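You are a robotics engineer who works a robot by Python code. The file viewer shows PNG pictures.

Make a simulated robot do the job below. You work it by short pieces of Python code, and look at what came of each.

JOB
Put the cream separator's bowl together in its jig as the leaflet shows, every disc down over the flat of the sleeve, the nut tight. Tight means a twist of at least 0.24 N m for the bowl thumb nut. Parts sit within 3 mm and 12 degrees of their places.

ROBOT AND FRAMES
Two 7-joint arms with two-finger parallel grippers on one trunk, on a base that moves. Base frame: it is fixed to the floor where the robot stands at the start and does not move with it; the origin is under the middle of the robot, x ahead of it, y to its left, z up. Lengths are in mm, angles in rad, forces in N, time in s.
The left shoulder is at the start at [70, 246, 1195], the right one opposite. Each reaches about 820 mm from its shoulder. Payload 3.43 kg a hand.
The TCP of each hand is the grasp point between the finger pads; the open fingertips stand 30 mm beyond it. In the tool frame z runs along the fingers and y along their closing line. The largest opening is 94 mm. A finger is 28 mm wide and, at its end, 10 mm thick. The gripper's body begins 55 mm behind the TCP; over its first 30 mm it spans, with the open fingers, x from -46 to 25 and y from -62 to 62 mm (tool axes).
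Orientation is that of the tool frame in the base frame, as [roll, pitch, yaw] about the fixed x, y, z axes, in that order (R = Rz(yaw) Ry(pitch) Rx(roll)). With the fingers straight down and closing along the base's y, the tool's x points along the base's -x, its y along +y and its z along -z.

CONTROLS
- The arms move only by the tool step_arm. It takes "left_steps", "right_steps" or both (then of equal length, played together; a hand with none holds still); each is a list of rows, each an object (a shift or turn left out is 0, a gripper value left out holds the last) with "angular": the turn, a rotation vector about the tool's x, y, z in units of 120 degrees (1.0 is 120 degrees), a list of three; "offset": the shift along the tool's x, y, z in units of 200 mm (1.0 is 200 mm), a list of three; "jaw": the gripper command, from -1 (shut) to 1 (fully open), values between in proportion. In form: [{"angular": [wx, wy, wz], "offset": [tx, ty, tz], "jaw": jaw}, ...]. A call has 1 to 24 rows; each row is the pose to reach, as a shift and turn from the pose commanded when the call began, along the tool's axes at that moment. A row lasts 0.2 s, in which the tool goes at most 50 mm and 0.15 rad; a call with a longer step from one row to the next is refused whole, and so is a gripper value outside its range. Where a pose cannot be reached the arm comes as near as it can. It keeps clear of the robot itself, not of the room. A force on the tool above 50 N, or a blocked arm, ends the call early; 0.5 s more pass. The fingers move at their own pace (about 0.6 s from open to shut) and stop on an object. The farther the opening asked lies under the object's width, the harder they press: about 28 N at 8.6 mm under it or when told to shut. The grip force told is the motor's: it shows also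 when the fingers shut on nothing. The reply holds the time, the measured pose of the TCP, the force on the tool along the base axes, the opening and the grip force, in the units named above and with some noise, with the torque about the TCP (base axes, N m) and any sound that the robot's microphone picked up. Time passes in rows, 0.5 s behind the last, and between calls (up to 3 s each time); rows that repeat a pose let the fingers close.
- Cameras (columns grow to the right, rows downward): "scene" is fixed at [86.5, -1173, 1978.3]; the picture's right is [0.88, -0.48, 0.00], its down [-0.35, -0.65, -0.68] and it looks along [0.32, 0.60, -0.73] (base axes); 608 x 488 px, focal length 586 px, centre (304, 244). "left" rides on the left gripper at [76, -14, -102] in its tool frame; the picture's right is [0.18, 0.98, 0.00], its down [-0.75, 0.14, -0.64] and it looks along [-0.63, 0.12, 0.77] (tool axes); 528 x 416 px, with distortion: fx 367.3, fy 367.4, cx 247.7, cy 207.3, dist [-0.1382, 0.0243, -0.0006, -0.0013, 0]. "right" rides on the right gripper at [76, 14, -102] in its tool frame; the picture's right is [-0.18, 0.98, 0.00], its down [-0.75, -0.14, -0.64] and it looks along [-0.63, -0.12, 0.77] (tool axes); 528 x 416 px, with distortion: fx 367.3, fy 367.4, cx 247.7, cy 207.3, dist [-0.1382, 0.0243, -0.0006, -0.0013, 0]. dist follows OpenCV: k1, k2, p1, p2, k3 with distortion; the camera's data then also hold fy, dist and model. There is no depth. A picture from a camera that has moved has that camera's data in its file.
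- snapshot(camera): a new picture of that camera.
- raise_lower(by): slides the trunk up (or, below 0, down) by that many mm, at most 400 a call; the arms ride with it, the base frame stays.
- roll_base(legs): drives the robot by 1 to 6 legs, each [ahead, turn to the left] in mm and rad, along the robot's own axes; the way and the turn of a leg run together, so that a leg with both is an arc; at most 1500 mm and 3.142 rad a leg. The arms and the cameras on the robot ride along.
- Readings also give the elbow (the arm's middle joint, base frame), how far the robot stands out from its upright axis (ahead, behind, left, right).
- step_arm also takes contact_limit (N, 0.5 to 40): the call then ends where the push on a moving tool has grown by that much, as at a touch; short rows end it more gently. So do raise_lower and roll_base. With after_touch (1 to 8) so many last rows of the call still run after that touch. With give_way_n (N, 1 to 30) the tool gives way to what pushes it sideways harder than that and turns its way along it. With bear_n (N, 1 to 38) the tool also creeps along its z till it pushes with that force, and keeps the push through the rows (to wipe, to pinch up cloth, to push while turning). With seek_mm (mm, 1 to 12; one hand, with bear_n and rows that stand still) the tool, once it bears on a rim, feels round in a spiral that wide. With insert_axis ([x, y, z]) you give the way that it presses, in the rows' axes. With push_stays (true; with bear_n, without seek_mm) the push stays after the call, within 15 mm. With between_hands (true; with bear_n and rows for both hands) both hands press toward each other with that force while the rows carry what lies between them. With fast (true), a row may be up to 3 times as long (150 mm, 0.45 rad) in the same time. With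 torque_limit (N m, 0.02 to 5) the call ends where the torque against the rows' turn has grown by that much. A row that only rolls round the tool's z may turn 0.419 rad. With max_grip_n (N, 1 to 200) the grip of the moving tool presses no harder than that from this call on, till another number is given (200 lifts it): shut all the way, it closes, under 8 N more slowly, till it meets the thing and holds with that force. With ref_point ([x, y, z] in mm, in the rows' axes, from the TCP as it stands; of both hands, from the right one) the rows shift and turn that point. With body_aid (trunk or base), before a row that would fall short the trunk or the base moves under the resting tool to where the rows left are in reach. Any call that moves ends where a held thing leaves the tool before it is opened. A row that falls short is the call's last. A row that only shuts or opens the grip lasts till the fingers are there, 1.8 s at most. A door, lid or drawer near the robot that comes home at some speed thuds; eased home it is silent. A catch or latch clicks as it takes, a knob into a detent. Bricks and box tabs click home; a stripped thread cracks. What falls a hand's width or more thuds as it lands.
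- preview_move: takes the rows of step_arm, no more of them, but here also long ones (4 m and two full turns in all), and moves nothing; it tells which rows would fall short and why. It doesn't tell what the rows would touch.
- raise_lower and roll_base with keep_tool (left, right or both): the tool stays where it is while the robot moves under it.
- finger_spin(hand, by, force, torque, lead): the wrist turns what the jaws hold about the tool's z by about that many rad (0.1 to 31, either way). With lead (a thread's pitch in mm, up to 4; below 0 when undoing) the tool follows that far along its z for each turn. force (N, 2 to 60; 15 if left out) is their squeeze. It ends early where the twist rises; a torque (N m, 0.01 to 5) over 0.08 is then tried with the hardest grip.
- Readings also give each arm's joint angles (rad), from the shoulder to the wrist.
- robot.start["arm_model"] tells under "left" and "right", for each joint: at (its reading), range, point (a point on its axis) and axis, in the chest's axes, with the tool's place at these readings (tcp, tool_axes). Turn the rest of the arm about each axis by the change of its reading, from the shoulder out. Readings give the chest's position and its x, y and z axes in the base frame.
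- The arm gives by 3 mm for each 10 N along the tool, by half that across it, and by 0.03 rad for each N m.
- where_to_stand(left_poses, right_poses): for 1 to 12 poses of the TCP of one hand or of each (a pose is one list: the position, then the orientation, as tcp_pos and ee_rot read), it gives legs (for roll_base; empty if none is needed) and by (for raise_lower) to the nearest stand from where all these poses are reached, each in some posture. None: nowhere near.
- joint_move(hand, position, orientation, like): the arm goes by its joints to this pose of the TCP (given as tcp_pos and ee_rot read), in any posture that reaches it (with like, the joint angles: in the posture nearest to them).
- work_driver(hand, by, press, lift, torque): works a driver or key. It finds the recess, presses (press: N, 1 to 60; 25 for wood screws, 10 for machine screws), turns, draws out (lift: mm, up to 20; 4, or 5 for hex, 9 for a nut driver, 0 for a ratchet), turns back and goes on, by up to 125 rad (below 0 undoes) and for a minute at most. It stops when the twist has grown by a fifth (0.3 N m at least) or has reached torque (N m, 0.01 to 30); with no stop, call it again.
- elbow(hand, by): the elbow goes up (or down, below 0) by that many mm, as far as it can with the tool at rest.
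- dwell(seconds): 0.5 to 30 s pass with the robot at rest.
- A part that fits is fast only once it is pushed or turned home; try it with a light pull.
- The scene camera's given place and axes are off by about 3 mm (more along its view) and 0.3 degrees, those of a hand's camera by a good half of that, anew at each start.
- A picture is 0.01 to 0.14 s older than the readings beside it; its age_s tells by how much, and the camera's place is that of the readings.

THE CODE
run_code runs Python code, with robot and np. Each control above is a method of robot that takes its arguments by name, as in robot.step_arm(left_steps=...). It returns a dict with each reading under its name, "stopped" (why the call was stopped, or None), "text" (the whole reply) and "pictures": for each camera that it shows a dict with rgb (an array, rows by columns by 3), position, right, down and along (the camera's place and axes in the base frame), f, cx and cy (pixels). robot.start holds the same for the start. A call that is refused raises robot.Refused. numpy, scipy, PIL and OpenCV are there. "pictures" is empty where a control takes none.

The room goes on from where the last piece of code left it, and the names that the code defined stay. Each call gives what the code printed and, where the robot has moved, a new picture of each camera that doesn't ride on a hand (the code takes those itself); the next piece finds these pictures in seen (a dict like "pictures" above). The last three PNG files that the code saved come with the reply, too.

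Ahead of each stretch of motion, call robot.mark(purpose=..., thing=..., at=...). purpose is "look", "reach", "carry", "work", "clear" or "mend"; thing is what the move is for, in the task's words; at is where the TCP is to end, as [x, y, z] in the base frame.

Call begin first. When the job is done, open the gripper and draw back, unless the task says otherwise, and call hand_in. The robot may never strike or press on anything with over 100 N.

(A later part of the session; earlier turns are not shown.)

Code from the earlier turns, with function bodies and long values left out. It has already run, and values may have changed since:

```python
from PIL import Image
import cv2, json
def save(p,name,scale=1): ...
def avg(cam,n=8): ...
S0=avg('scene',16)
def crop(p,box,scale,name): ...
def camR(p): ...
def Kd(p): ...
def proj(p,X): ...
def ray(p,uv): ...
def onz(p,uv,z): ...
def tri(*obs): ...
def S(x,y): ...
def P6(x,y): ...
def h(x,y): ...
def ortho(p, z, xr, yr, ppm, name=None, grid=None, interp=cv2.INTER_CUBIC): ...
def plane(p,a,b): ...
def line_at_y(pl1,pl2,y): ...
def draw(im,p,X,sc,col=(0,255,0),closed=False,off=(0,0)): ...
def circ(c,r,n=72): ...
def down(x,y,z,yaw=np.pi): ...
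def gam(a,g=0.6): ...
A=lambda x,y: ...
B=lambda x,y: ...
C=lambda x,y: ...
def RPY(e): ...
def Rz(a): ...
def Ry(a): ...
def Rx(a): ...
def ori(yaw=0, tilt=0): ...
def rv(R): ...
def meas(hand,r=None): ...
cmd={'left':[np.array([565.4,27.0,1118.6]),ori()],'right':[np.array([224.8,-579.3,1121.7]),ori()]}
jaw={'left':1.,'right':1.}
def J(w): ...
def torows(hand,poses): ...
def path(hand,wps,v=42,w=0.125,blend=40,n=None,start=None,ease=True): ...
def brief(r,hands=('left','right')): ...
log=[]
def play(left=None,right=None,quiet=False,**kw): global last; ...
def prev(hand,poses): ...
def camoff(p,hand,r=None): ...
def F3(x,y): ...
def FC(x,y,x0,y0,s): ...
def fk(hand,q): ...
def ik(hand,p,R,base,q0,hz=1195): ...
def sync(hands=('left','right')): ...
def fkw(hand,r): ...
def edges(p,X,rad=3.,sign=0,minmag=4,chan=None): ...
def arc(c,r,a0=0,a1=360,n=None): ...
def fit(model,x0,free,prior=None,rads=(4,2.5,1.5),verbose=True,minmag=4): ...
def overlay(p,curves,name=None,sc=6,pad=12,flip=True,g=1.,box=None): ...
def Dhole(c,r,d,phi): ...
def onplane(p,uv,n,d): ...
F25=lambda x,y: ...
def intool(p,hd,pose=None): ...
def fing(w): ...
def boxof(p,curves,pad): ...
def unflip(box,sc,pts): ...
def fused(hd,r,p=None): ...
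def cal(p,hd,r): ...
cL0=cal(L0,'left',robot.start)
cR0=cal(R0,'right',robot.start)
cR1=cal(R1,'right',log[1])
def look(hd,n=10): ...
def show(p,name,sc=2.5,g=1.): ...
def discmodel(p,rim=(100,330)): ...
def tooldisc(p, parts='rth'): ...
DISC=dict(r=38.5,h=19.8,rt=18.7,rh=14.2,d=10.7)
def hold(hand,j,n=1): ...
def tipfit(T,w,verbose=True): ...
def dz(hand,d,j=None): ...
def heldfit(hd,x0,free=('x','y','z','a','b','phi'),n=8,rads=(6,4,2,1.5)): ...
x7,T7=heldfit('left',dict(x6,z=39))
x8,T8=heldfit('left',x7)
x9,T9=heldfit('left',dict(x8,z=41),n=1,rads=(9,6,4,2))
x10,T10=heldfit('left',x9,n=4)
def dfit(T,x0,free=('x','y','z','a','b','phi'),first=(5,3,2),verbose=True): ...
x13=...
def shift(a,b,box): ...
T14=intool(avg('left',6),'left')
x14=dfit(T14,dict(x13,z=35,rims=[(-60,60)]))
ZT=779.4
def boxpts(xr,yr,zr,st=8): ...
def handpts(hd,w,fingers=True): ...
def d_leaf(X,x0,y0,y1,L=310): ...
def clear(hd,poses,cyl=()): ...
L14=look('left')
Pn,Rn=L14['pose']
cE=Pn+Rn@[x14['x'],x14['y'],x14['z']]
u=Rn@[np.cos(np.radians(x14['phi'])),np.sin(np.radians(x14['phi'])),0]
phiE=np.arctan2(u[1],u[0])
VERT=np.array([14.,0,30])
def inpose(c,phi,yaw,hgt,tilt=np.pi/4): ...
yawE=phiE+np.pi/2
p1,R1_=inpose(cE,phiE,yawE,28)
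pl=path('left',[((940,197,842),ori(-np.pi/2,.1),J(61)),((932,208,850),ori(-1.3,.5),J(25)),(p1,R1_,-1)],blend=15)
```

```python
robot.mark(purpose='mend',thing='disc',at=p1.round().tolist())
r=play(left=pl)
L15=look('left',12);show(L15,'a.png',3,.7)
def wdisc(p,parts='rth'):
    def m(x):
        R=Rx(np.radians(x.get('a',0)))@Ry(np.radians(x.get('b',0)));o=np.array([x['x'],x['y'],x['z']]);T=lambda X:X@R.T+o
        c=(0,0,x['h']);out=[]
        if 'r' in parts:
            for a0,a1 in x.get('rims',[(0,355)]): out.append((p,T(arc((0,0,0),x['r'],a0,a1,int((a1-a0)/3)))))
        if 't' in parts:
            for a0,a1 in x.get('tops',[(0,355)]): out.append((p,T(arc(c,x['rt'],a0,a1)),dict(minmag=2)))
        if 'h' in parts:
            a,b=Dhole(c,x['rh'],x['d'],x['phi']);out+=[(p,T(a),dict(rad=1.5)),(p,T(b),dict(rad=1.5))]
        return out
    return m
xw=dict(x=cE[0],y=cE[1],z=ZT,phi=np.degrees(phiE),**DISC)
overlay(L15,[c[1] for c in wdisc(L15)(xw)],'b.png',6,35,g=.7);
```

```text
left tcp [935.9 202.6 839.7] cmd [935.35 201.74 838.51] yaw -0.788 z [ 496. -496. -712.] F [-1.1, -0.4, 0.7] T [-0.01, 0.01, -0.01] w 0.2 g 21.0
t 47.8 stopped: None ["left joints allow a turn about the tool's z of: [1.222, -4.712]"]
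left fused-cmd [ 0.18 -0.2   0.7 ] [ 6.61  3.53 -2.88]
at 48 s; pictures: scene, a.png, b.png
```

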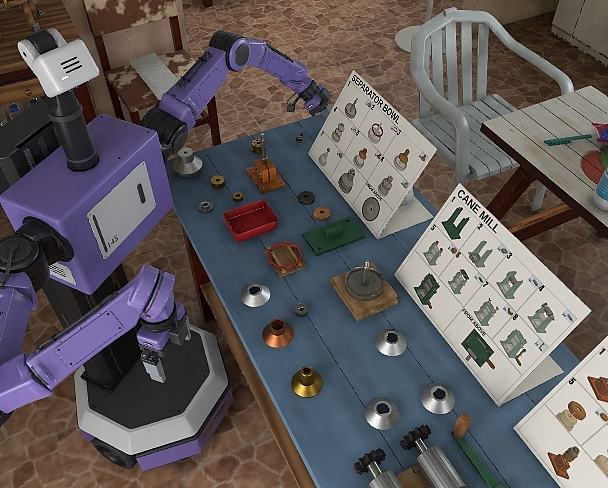

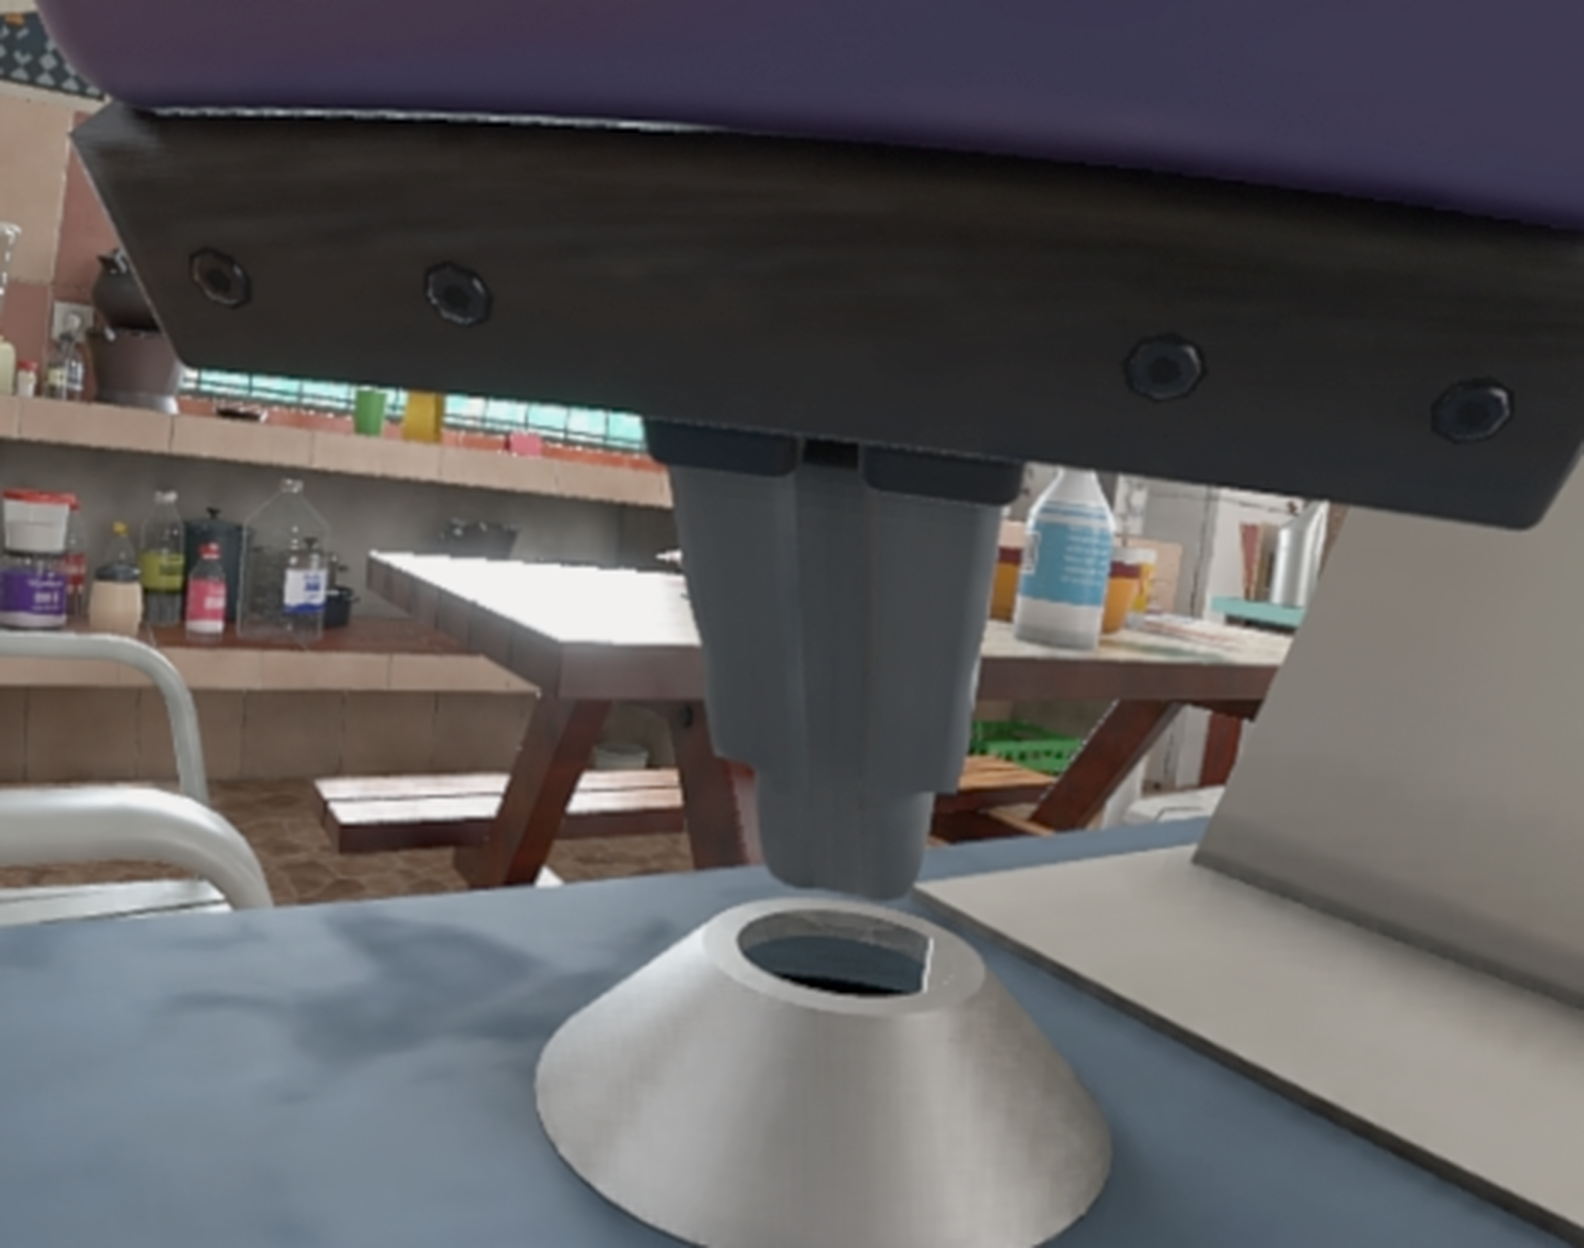

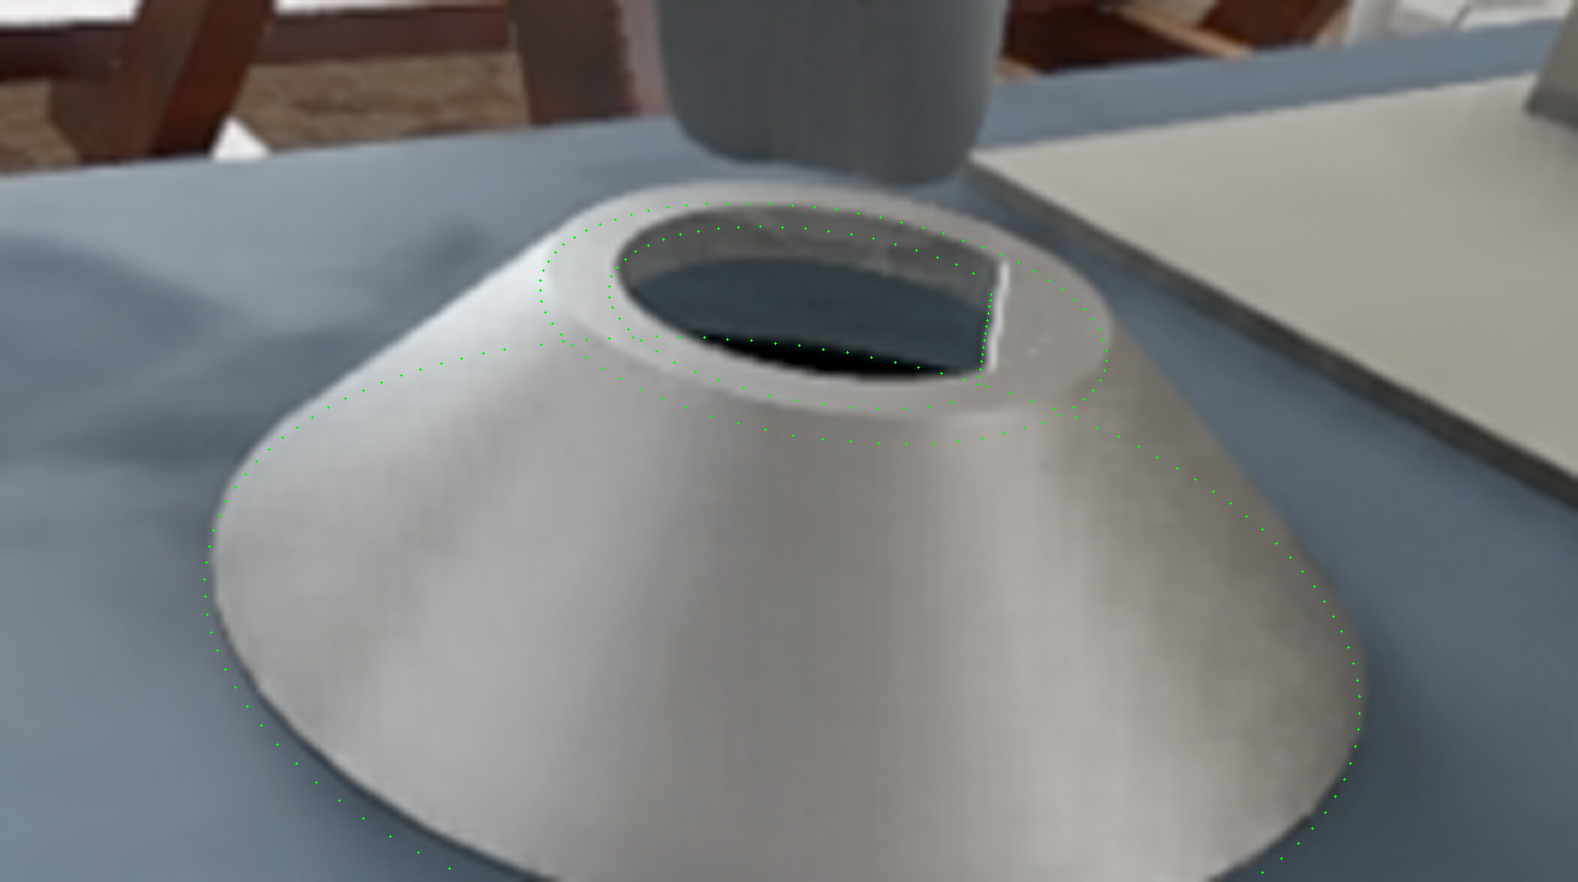

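```python
xw=dict(x=cE[0],y=cE[1],z=ZT+1.3,phi=-135,**DISC,rims=[(40,105),(170,215)])
xw=fit(wdisc(L15,'r'),xw,['x','y','z'],rads=(3,2),prior=dict(x=(cE[0],2),y=(cE[1],2)))
xw=fit(wdisc(L15),xw,['x','y','z','phi'],rads=(2,1.5,1.5))
Pn,Rn=L15['pose'];vtx=Pn+Rn@VERT;print('vertex',vtx,'above top',vtx[2]-xw['z']-xw['h'])
tgt=np.array([xw['x']-1.75*np.cos(phiE),xw['y']-1.75*np.sin(phiE),xw['z']+xw['h']-5]);dl=tgt-vtx;print(dl)
overlay(L15,[c[1] for c in wdisc(L15)(xw)]+[np.array([Pn+Rn@[14,y,30] for y in np.linspace(-10,10,11)])],'b.png',6,35,g=.7);
```

```text
{'x': 942.53, 'y': 191.91, 'z': 780.71} rms 0.14 n 33
{'x': 942.34, 'y': 192.01, 'z': 780.92, 'phi': -135.38} rms 0.30 n 155
vertex [943.4  193.72 808.02] above top 7.299371521630587
[  0.18  -0.47 -12.3 ]
at 48 s; pictures: b.png
```

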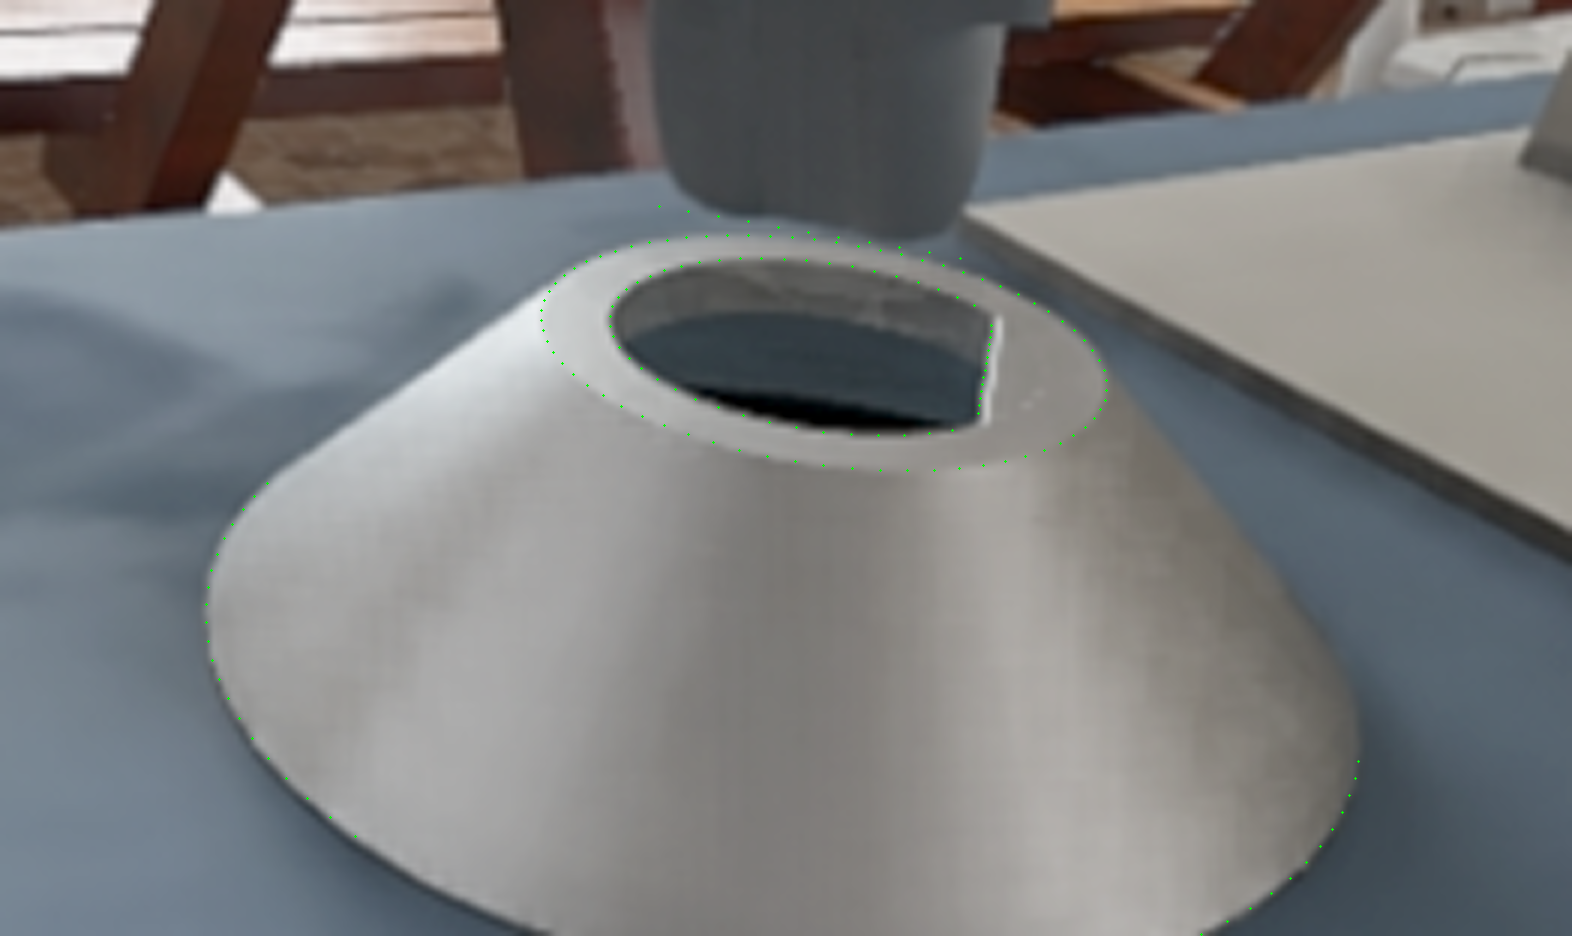

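```python
P0=cmd['left'][0].copy();Rt=cmd['left'][1]
robot.mark(purpose='mend',thing='disc',at=(P0+dl).round().tolist())
r=play(left=[(P0+dl*f,Rt,-1) for f in (.35,.65,.88,1)],contact_limit=4)
if not r['stopped']:
    r=play(left=hold('left',J(7.5)))
L16=look('left',12)
def side(L,x0,free=('x','y','z','a','b')):
    def m(x):
        return wdisc(L,'r')(x)+wdisc(L,'t')(dict(x,tops=[(50,215)]))
    x=fit(wdisc(L,'r'),x0,['x','y','z'],rads=(5,3,2),prior=dict(x=(x0['x'],2),y=(x0['y'],2)),verbose=False)
    x=fit(m,x,list(free),rads=(3,2,1.5));Pn,Rn=L['pose'];v=Pn+Rn@VERT
    print('vertex-centre',v[:2]-[x['x'],x['y']],'depth %.2f'%(x['z']+x['h']-v[2]));return x,[c[1] for c in m(x)]
xw=dict(xw,rims=[(35,215)],a=0,b=0)
x16,cs=side(L16,xw);overlay(L16,cs,'b.png',6,35,g=.7);
```

```text
left tcp [935.2 201.6 827.2] cmd [935.53 201.27 826.21] yaw -0.790 z [ 496. -498. -712.] F [-0.2, 0.2, -0.4] T [-0.03, 0.0, -0.04] w 0.2 g 21.6
t 49.9 stopped: None ["left joints allow a turn about the tool's z of: [1.222, -4.712]"]
left tcp [935.6 201.1 826.3] cmd [935.53 201.27 826.21] yaw -0.788 z [ 497. -497. -712.] F [0.5, 0.4, 0.7] T [0.0, -0.01, 0.0] w 5.2 g 0.0
t 50.4 stopped: None ["left joints allow a turn about the tool's z of: [1.222, -4.712]"]
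left fused-cmd [-1.12  0.05  0.39] [ 6.19  3.35 -2.73]
{'x': 941.4, 'y': 192.1, 'z': 780.41, 'a': -0.26, 'b': -0.03} rms 0.20 n 92
vertex-centre [0.88 1.4 ] depth 4.80
at 50 s; pictures: scene, b.png
```

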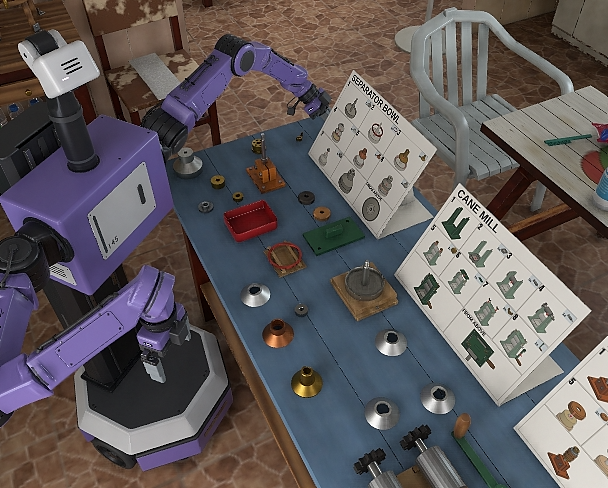

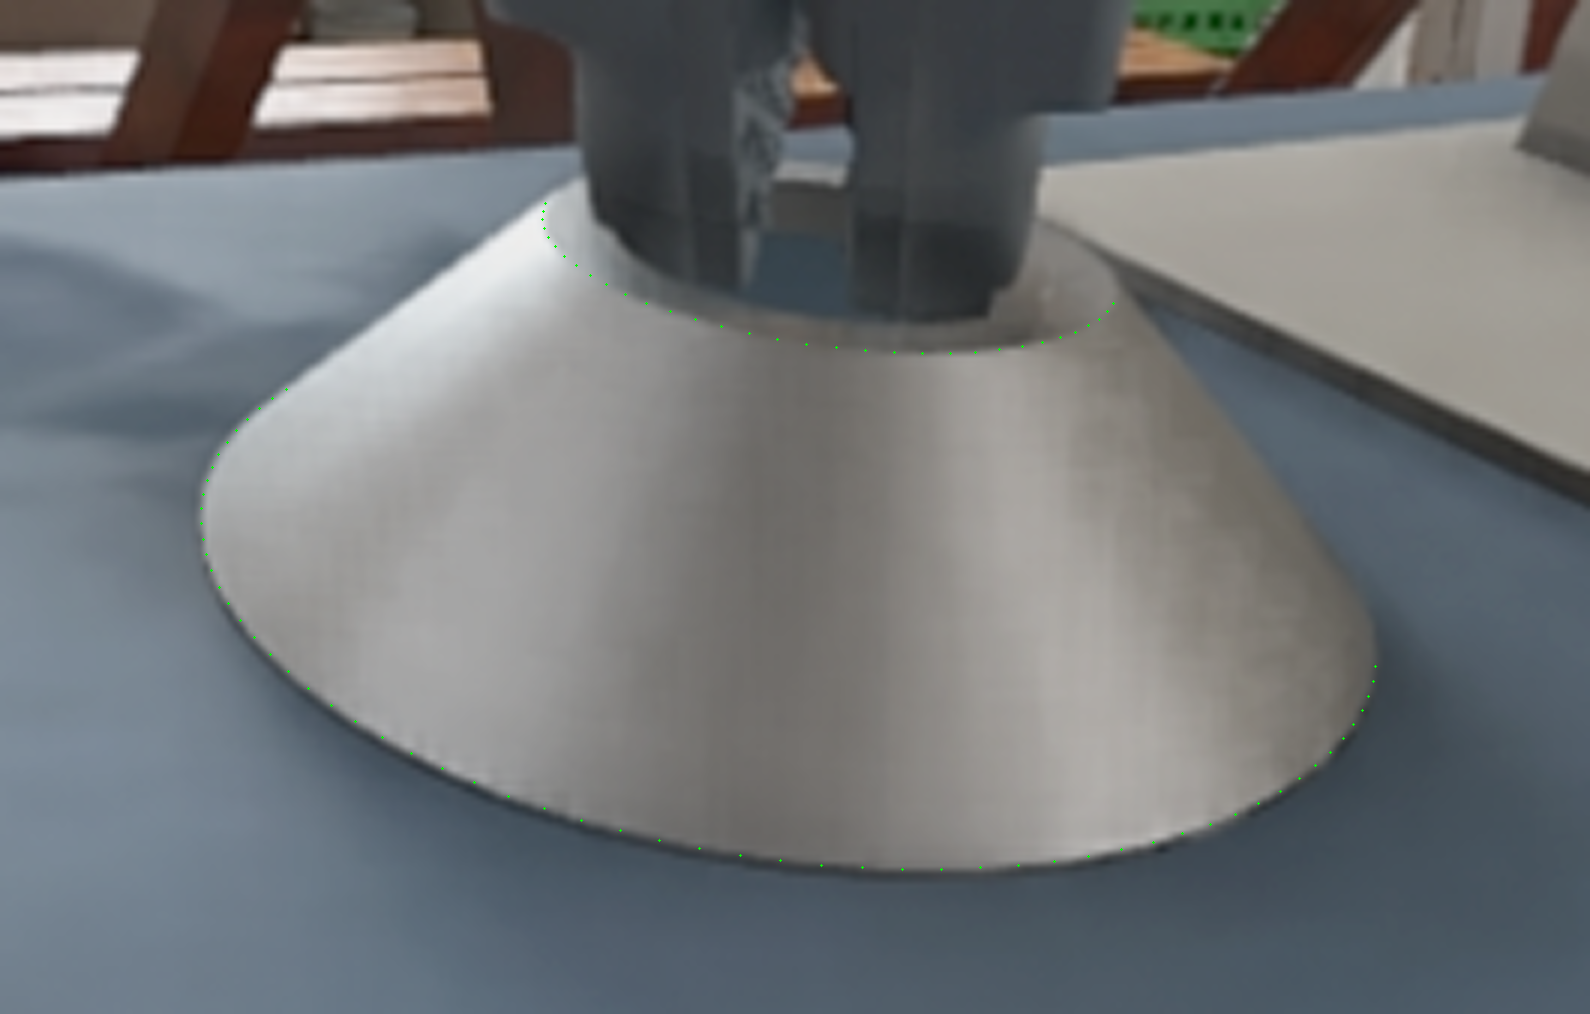

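```python
r=play(left=hold('left',J(11),2))
L17=look('left',6);x17,cs=side(L17,x16)
robot.mark(purpose='carry',thing='disc',at=(cmd['left'][0]+[0,0,6]).round().tolist())
r=play(left=[dz('left',d) for d in (1,2,3,4,5,6)])
L18=look('left',8);x18,cs=side(L18,dict(x17,z=x17['z']+1));overlay(L18,cs,'b.png',6,45,g=.7);
```

```text
left tcp [935.7 201.  826.3] cmd [935.53 201.27 826.21] yaw -0.789 z [ 496. -497. -712.] F [-0.7, 0.0, 1.2] T [-0.03, -0.01, -0.06] w 6.1 g 0.0
t 55.8 stopped: None ["left joints allow a turn about the tool's z of: [1.222, -4.712]"]
left fused-cmd [-0.99  0.12  0.28] [ 6.42  2.8  -3.06]
{'x': 941.52, 'y': 192.19, 'z': 780.31, 'a': -0.23, 'b': -0.03} rms 0.17 n 91
vertex-centre [0.91 1.38] depth 4.81
left tcp [935.4 201.  832.5] cmd [935.53 201.27 832.21] yaw -0.788 z [ 497. -497. -712.] F [-0.5, 0.2, -0.7] T [0.0, 0.02, -0.02] w 6.1 g 0.2
t 57.3 stopped: None ["left joints allow a turn about the tool's z of: [1.222, -4.712]"]
left fused-cmd [-0.27 -0.08 -0.05] [ 6.58  3.05 -3.3 ]
{'x': 941.52, 'y': 191.9, 'z': 783.37, 'a': -1.14, 'b': -3.15} rms 1.02 n 31
vertex-centre [1.62 1.48] depth 2.20
at 57 s; pictures: scene, b.png
```

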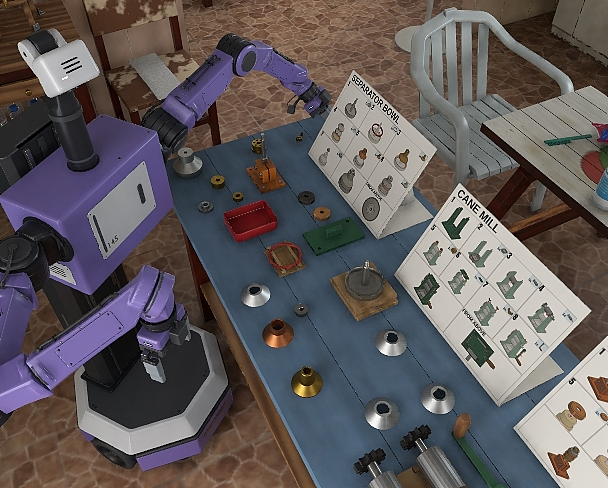

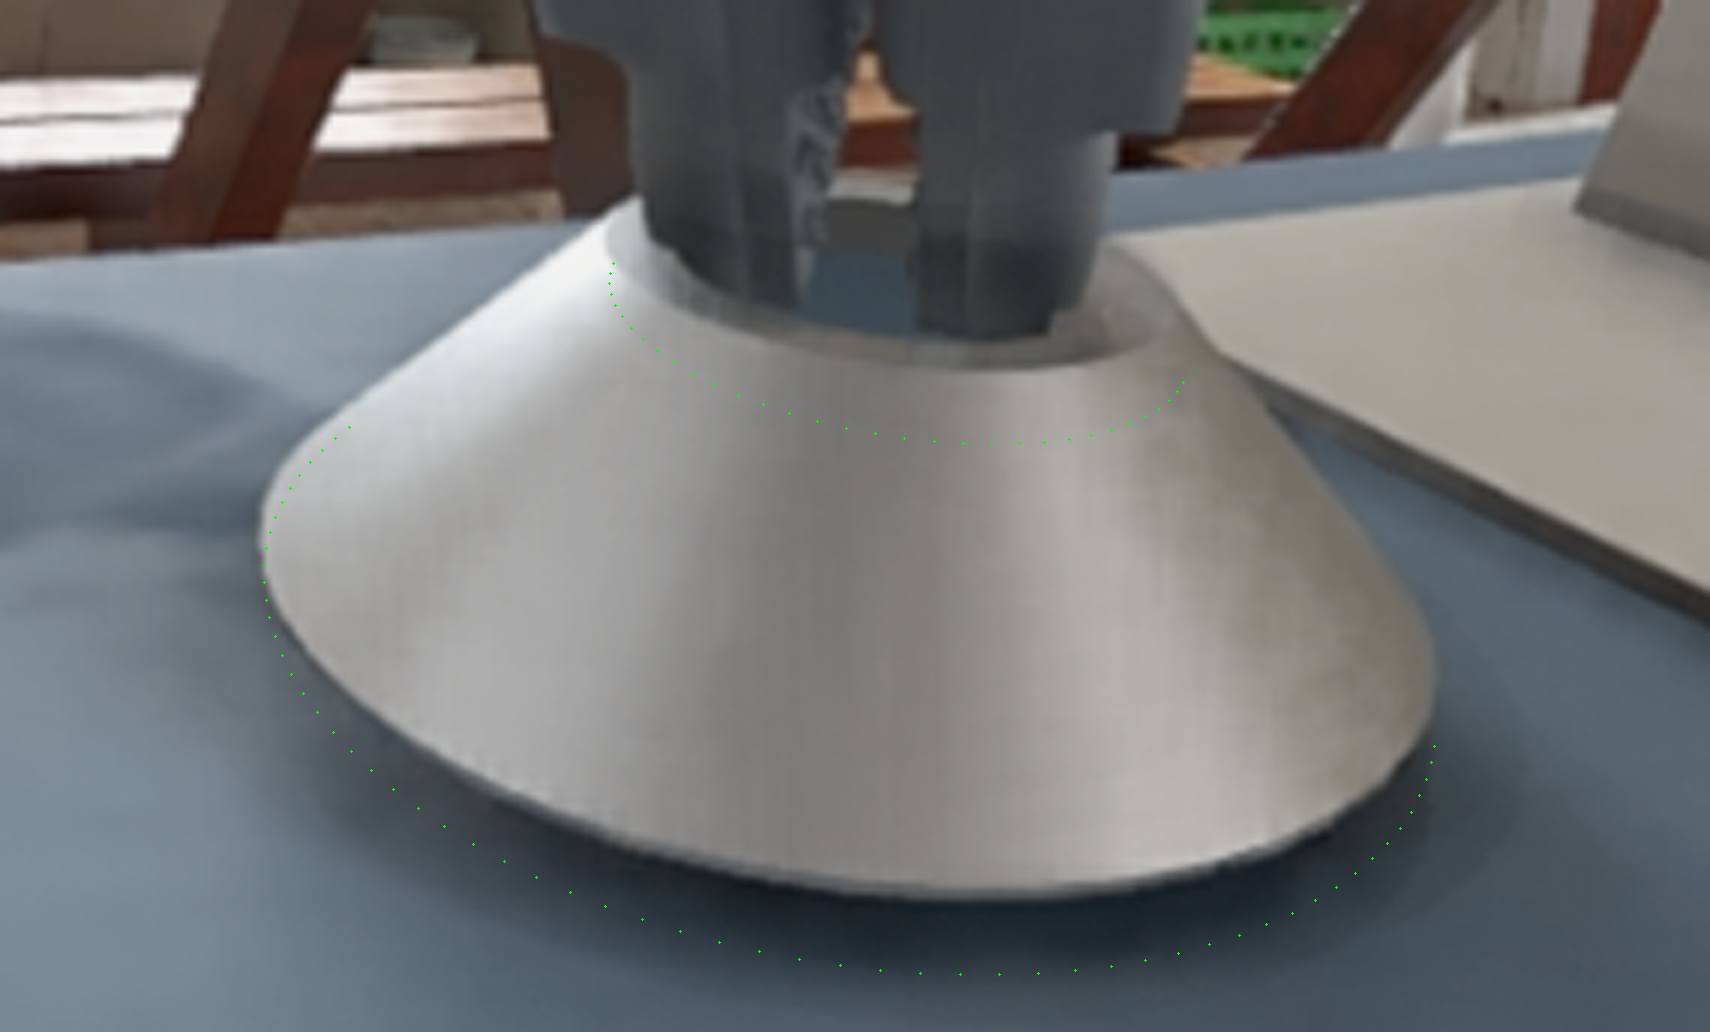

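```python
x18,cs=side(L18,dict(x17,z=x17['z']+6.2))
L19=look('left',8);x19,cs=side(L19,x18);overlay(L19,cs,'b.png',6,45,g=.7)
print(shift(L17,L18,(170,20,330,110)),shift(L18,L19,(170,20,330,110)))
Image.fromarray(np.hstack([ortho(cL0,z,(630,730),(180,280),6,None,10) for z in (ZT,ZT+38)])).save('a.png')
```

```text
{'x': 942.1, 'y': 192.06, 'z': 786.09, 'a': -0.34, 'b': -0.07} rms 0.45 n 90
vertex-centre [1.03 1.32] depth 4.91
left fused-cmd [-0.27 -0.08 -0.05] [ 6.58  3.05 -3.3 ]
{'x': 942.12, 'y': 192.05, 'z': 786.09, 'a': -0.38, 'b': -0.09} rms 0.44 n 89
vertex-centre [1.02 1.33] depth 4.92
[ 0.8  -0.75] [-0.03 -0.01]
at 57 s; pictures: b.png, a.png
```

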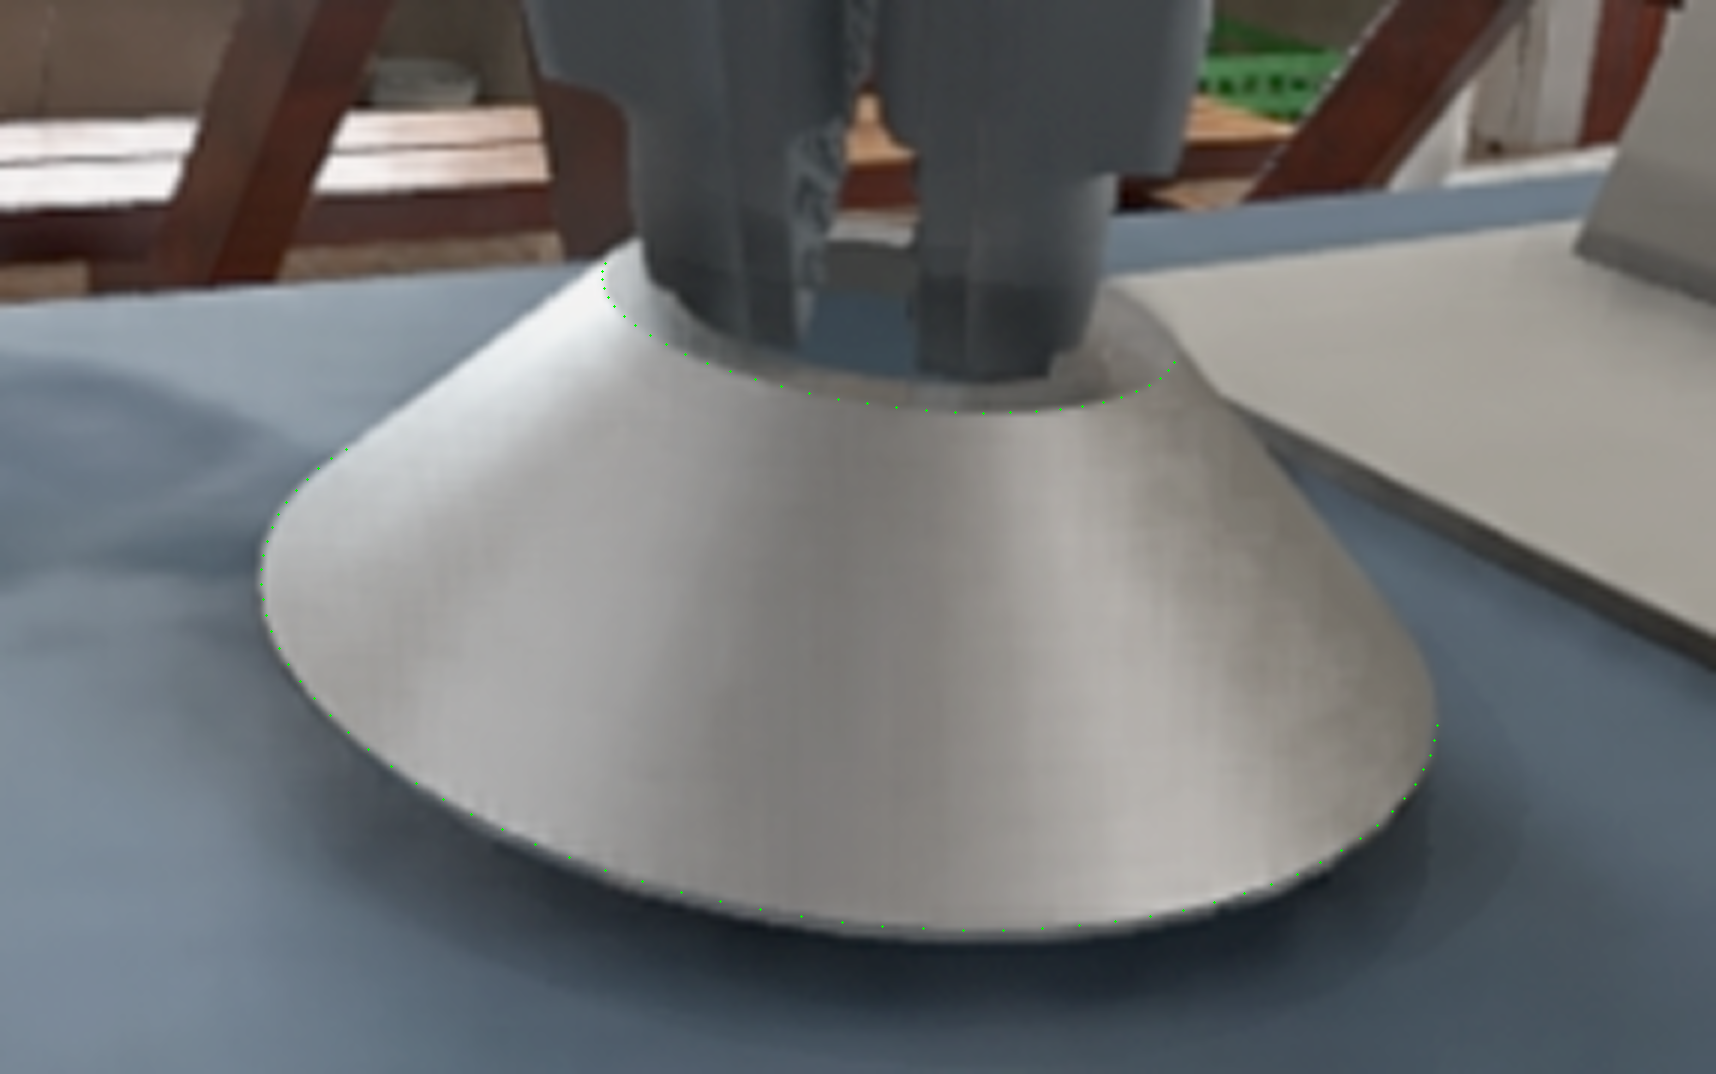

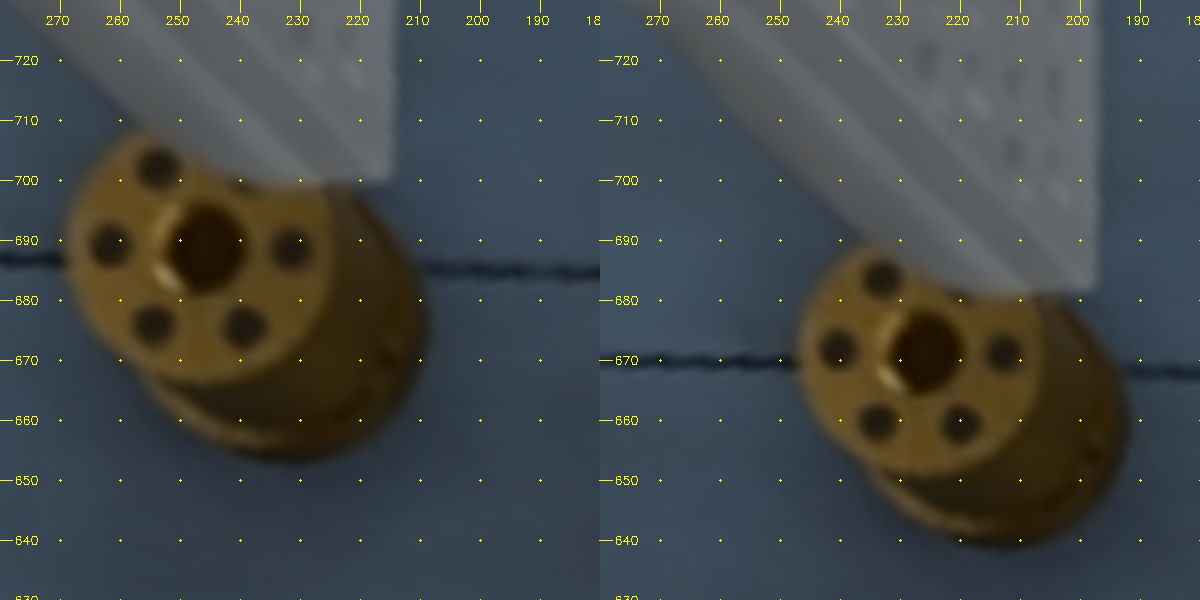

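```python
S2=avg('scene',24)
# correct the scene camera with points measured by the hand cameras
pts={'A':(416.5,-299.2),'D':(521,-730),'sleeve':(415,-588),'copper':(416,-437),'B':(642,-588),'C':(650,-760)}
for k,p,a in (('A',cR0,(100,350)),('A',cR1,(-130,130)),('D',cR0,(30,330)),('sleeve',cR0,(40,320)),('copper',cR1,(0,230)),('B',cR0,(110,250)),('C',cR0,(110,250))):
    print(k,end=' ');fit(lambda x:[(p,arc((x['x'],x['y'],ZT),x['r'],*a))],dict(x=pts[k][0],y=pts[k][1],r=38.5 if len(k)==1 else 37),['x','y','r'],rads=(6,4,2,1.5))
for k in pts:
    print('scene',k,end=' ');fit(lambda x:[(S2,arc((x['x'],x['y'],ZT),x['r'],100,380))],dict(x=pts[k][0]+5,y=pts[k][1]+7,r=38.5 if len(k)==1 else 37),['x','y','r'],rads=(5,3,2,1.5))
ims=[ortho(S2,ZT+20,(pts[k][0]-30,pts[k][0]+40),(pts[k][1]-28,pts[k][1]+42),5.5,None,10,cv2.INTER_LANCZOS4) for k in 'ABCD']
ims2=[ortho(p,ZT+z,(pts[k][0]-35,pts[k][0]+35),(pts[k][1]-35,pts[k][1]+35),5.5,None,10,cv2.INTER_LANCZOS4) for k,p,z in (('A',cR1,20),('copper',cR1,20),('sleeve',cR0,60),('D',cR0,20))]
Image.fromarray(gam(np.vstack([np.hstack(ims),np.hstack(ims2)]),.75)).save('a.png')
```

```text
A {'x': 417.14, 'y': -299.44, 'r': 38.77} rms 0.22 n 49
A {'x': 415.77, 'y': -299.28, 'r': 38.63} rms 0.19 n 46
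D {'x': 522.47, 'y': -728.71, 'r': 38.34} rms 0.65 n 55
sleeve {'x': 413.62, 'y': -586.11, 'r': 36.19} rms 0.35 n 56
copper {'x': 413.1, 'y': -435.3, 'r': 38.38} rms 0.14 n 46
B {'x': 643.63, 'y': -585.72, 'r': 39.25} rms 0.32 n 28
C {'x': 651.01, 'y': -758.7, 'r': 37.23} rms 0.18 n 28
scene A {'x': 419.74, 'y': -292.86, 'r': 38.73} rms 0.19 n 55
scene D {'x': 524.34, 'y': -723.83, 'r': 38.65} rms 0.47 n 55
scene sleeve {'x': 415.1, 'y': -579.55, 'r': 36.2} rms 0.23 n 56
scene copper {'x': 417.15, 'y': -429.63, 'r': 38.6} rms 0.18 n 56
scene B {'x': 645.61, 'y': -580.53, 'r': 38.63} rms 0.14 n 56
scene C {'x': 654.11, 'y': -753.04, 'r': 38.73} rms 0.18 n 55
at 57 s; pictures: a.png
```

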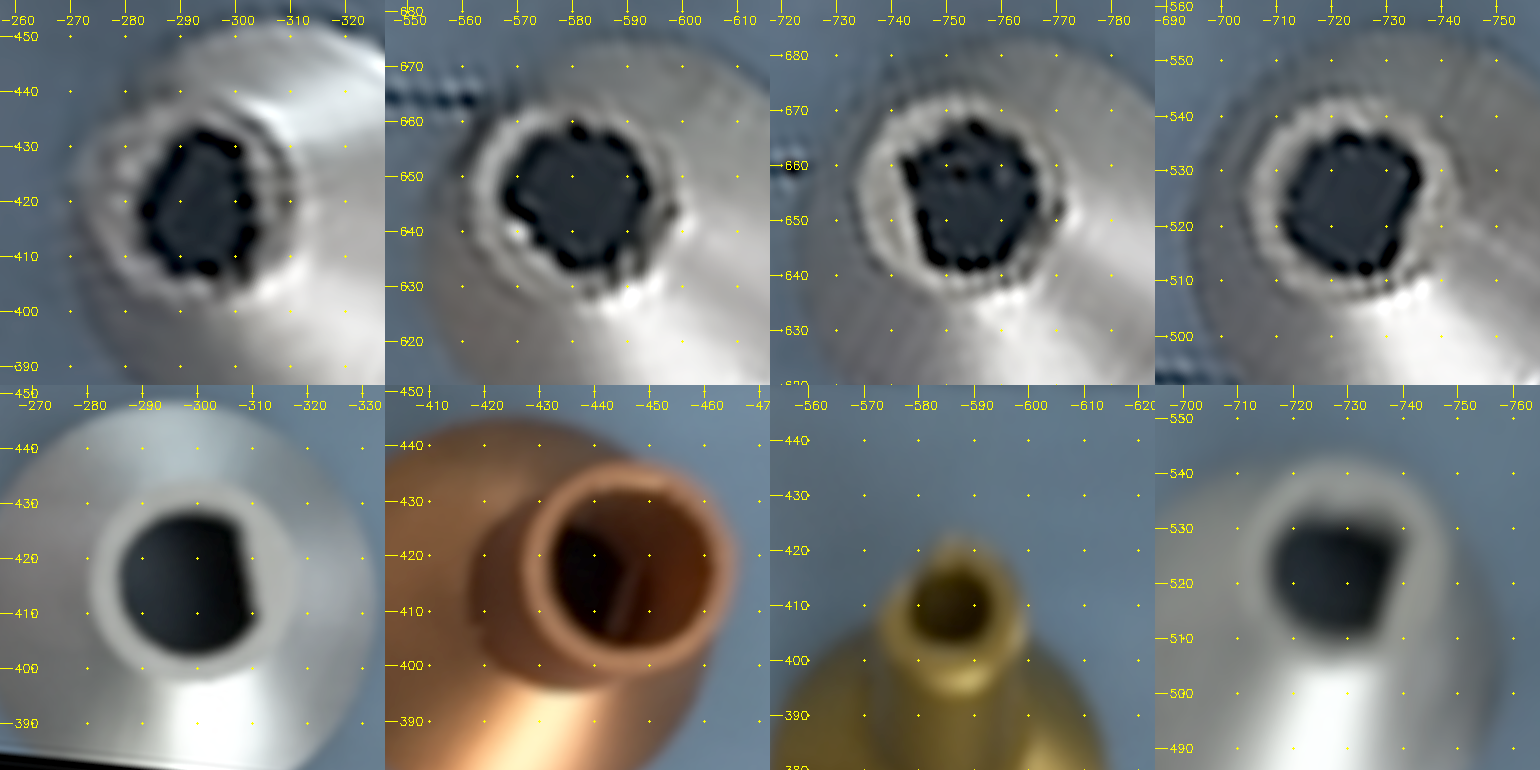

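```python
def lean(lam,tilt=np.pi/4): return ori(np.radians(lam)-np.pi,tilt)   # wrist (and camera) toward world angle lam
def vp(c,hgt,R): return np.array([c[0],c[1],ZT+hgt])-R@VERT
JIG=(672,-420);CU=(413.1,-435.3);PA=(416.3,-299.3);PB=(642.8,-586);PC=(651.2,-758.7);PD=(521.7,-729.2);PS=(413,-585.7);HOOD=(440,252);RING=(533,-229);NUT=(497,-400)
tasks={'right':[('ring',(*RING,830),ori(.3)),('jig',(*JIG,855),ori(0.2)),('jig hi',(*JIG,1000),ori(.2)),('sleeve',(*PS,850),ori()),('cu',(*CU,822),ori(0)),('B',vp(PB,15,lean(230)),lean(230)),('cu230',vp(CU,35,lean(230)),lean(230)),('cu200',vp(CU,35,lean(200)),lean(200)),('D',vp(PD,15,lean(164)),lean(164)),('C',vp(PC,15,lean(102)),lean(102))],
'left':[('cu90',vp(CU,35,lean(90)),lean(90)),('A',vp(PA,15,lean(101)),lean(101)),('cu',(*CU,822),ori(-.8)),('jig',(*JIG,870),ori(-.8)),('jig hi',(*JIG,1020),ori(-.8)),('hood',(*HOOD,870),ori(0))]}
q0={'right':np.array(log[1]['right_joint angles']),'left':np.array(robot.start['left_joint angles'])}
for base in [(90,-330,-0.15),(95,-300,-0.1)]:
    print(base)
    for hd in tasks:
        for nm,p,R in tasks[hd]:
            q,e,pts=ik(hd,p,R,base,q0[hd]);print('  ',hd,nm,q,'e',round(e,1),'reach',round(np.linalg.norm(pts[5]-pts[1])),'wrist(robot)',(Rz(-base[2])@(pts[5]-[base[0],base[1],0])).round())
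```

```text
(90, -330, -0.15)
   right ring [ 1.13 -0.24  1.55  1.05 -1.46 -1.73  1.41] e 0.0 reach 570 wrist(robot) [ 423.  166. 1020.]
   right jig [ 1.24  0.03  1.67  0.85 -1.36 -1.71  1.  ] e 0.0 reach 593 wrist(robot) [ 589.   -2. 1045.]
   right jig hi [ 1.4   0.09  1.84  1.02 -1.13 -2.1   1.26] e 0.0 reach 574 wrist(robot) [ 589.   -2. 1190.]
   right sleeve [ 0.9   1.11  1.75  2.23 -1.54 -1.71  1.51] e 0.0 reach 329 wrist(robot) [ 358. -204. 1040.]
   right cu [ 0.89  0.6   1.64  2.06 -1.61 -1.88  1.9 ] e 0.0 reach 374 wrist(robot) [ 335.  -56. 1012.]
   right B [ 0.65  0.81  2.18  1.49 -1.4  -0.87 -0.53] e 0.0 reach 500 wrist(robot) [ 509. -295.  960.]
   right cu230 [ 0.73  1.1   1.57  2.37 -2.62 -0.73  0.78] e 0.0 reach 294 wrist(robot) [ 259. -180.  980.]
   right cu200 [ 1.    0.86  1.17  2.41 -2.86 -1.4   1.88] e 0.0 reach 282 wrist(robot) [ 207. -125.  980.]
   right D [ 0.86  1.33  1.57  2.09 -2.77 -1.    1.86] e 0.0 reach 366 wrist(robot) [ 342. -311.  960.]
   right C [ 1.19  0.56  1.48  1.18 -1.94 -1.82  2.64] e 0.0 reach 552 wrist(robot) [ 568. -204.  960.]
   left cu90 [ 1.99 -0.05  0.47  2.11 -0.88  0.57 -0.66] e 0.0 reach 361 wrist(robot) [313.  88. 980.]
   left A [ 1.91  0.42  0.25  2.31 -1.    0.67 -0.99] e 0.0 reach 310 wrist(robot) [269. 216. 960.]
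   left cu [ 2.07 -0.4   0.66  1.77 -0.82 -0.57  1.05] e 0.0 reach 442 wrist(robot) [ 335.  -56. 1012.]
   left jig [ 1.78 -0.25  0.47  0.87 -0.18 -1.15  0.3 ] e 0.0 reach 591 wrist(robot) [ 589.   -2. 1060.]
   left jig hi [ 2.1  -0.18  0.58  1.01 -0.06 -1.39  0.39] e 0.0 reach 576 wrist(robot) [ 589.   -2. 1210.]
   left hood [ 2.86  0.93 -0.92  1.75 -0.36 -0.59 -0.43] e 0.0 reach 446 wrist(robot) [ 259.  628. 1060.]
(95, -300, -0.1)
   right ring [ 1.1  -0.05  1.6   1.27 -1.48 -1.78  1.49] e 0.0 reach 538 wrist(robot) [ 429.  114. 1020.]
   right jig [ 1.2   0.23  1.73  1.06 -1.38 -1.75  1.06] e 0.0 reach 568 wrist(robot) [ 586.  -62. 1045.]
   right jig hi [ 1.36  0.28  1.89  1.21 -1.11 -2.16  1.32] e 0.0 reach 548 wrist(robot) [ 586.  -62. 1190.]
   right sleeve [ 0.92  1.29  1.71  2.28 -1.56 -1.58  1.41] e 0.0 reach 316 wrist(robot) [ 345. -252. 1040.]
   right cu [ 0.86  0.77  1.66  2.16 -1.64 -1.83  1.86] e 0.0 reach 349 wrist(robot) [ 330. -103. 1012.]
   right B [ 0.55  0.93  2.27  1.52 -1.31 -0.86 -0.61] e 0.0 reach 494 wrist(robot) [ 492. -350.  960.]
   right cu230 [ 0.7   1.28  1.56  2.42 -2.7  -0.61  0.78] e 0.0 reach 280 wrist(robot) [ 248. -223.  980.]
   right cu200 [ 1.67  0.59  0.51  2.48 -2.86 -1.44  2.52] e 0.0 reach 263 wrist(robot) [ 199. -166.  980.]
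   right D [ 0.87  1.47  1.53  2.1  -2.84 -0.88  1.88] e 0.0 reach 364 wrist(robot) [ 324. -358.  960.]
   right C [ 1.15  0.71  1.52  1.26 -1.98 -1.79  2.62] e 0.0 reach 539 wrist(robot) [ 555. -262.  960.]
   left cu90 [ 1.99 -0.19  0.53  2.02 -0.85  0.53 -0.56] e 0.0 reach 385 wrist(robot) [315.  42. 980.]
   left A [ 1.92  0.19  0.32  2.26 -0.92  0.73 -0.9 ] e 0.0 reach 322 wrist(robot) [278. 172. 960.]
   left cu [ 1.94 -0.4   0.76  1.63 -0.89 -0.77  1.14] e 0.0 reach 473 wrist(robot) [ 330. -103. 1012.]
   left jig [ 1.62 -0.4   0.49  0.56 -0.15 -1.32  0.34] e 0.0 reach 616 wrist(robot) [ 586.  -62. 1060.]
   left jig hi [ 2.   -0.34  0.59  0.76  0.02 -1.51  0.42] e 0.0 reach 602 wrist(robot) [ 586.  -62. 1210.]
   left hood [ 2.8   0.87 -0.8   1.85 -0.48 -0.54 -0.28] e 0.0 reach 424 wrist(robot) [ 288.  584. 1060.]
at 57 s; pictures: none, as the robot has not moved
```

```python
robot.mark(purpose='carry',thing='disc',at=(cmd['left'][0]+[0,0,120]).round().tolist())
last=r=robot.raise_lower(by=120);print(r['text'])
L20=look('left',6)
def sideT(L,x0=None):
    # held by the hole: express the hand's pose as at the pick, so that the same model fits
    q=intool(L,'left',L18['pose']);q['pose']=L18['pose'];return side(q,x0 or x18)[0]
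x20=sideT(L20)
cmd['left']=[L20['pose'][0].copy(),cmd['left'][1]];cmd['right']=list(meas('right'))
B1=np.array([107.8,-24.2,-0.951])
def r2w(p,b=None):
    b=B1 if b is None else b;return Rz(b[2])@np.array(p,float)+[b[0],b[1],0]
lam=99+np.degrees(B1[2])
pl=path('left',[(cmd['left'][0]+[-40,10,50],lean(128)),((790,130,1035),lean(90)),(r2w((390,420,1035)),lean(lam))],v=36,w=.1,blend=70)
print(len(pl),pl[-1][0]);clear('left',pl,[((631,88),10,185)]);prev('left',pl)
```

```text
time_s: 59.4
left_tcp_pos: [935.6, 201.0, 952.2]
left_ee_rot: [3.138, 0.779, 2.351]
left_force: [-0.1, 0.1, 0.6]
left_ft_torque: [0.0, 0.01, 0.02]
left_width: 6.1
left_grasp_force: 0.1
left_joint angles: [2.644, 1.091, -1.134, 1.154, 1.456, -1.066, -1.714]
left_elbow: [605.2, 168.8, 1287.9]
right_tcp_pos: [155.0, -483.2, 1092.9]
right_ee_rot: [3.14, -0.003, 2.291]
right_force: [-0.2, -0.2, 0.7]
right_ft_torque: [-0.01, -0.03, -0.01]
right_width: 94.1
right_grasp_force: 0.0
right_joint angles: [1.408, 1.124, 2.016, 2.187, -0.572, -2.353, 1.843]
right_elbow: [-168.7, -489.6, 1186.4]
trunk travel left (down, up): [-778.0, 62.0]
robot x, y, heading: [106.7, -24.2, -0.951]
stands out: [458.0, 272.0, 849.0, 568.0]
chest position: [108.9, -24.8, 1198.2]
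chest axes: [[0.5814, -0.8136, -0.0003], [0.8136, 0.5814, -0.0003], [0.0004, -0.0001, 1.0]]
left fused-cmd [  0.07   0.02 120.03] [ 6.24  2.94 -2.63]
{'x': 941.98, 'y': 192.25, 'z': 786.06, 'a': -0.11, 'b': 0.18} rms 0.50 n 91
vertex-centre [1.15 1.12] depth 4.88
18 [ 676.22  -97.69 1035.  ]
min clear: leaflet1, leaflet2, table, body-table, cyl [ 42.9 341.9 155.4 175.2 106.4]
every row is in reach
at 59 s; pictures: scene
```

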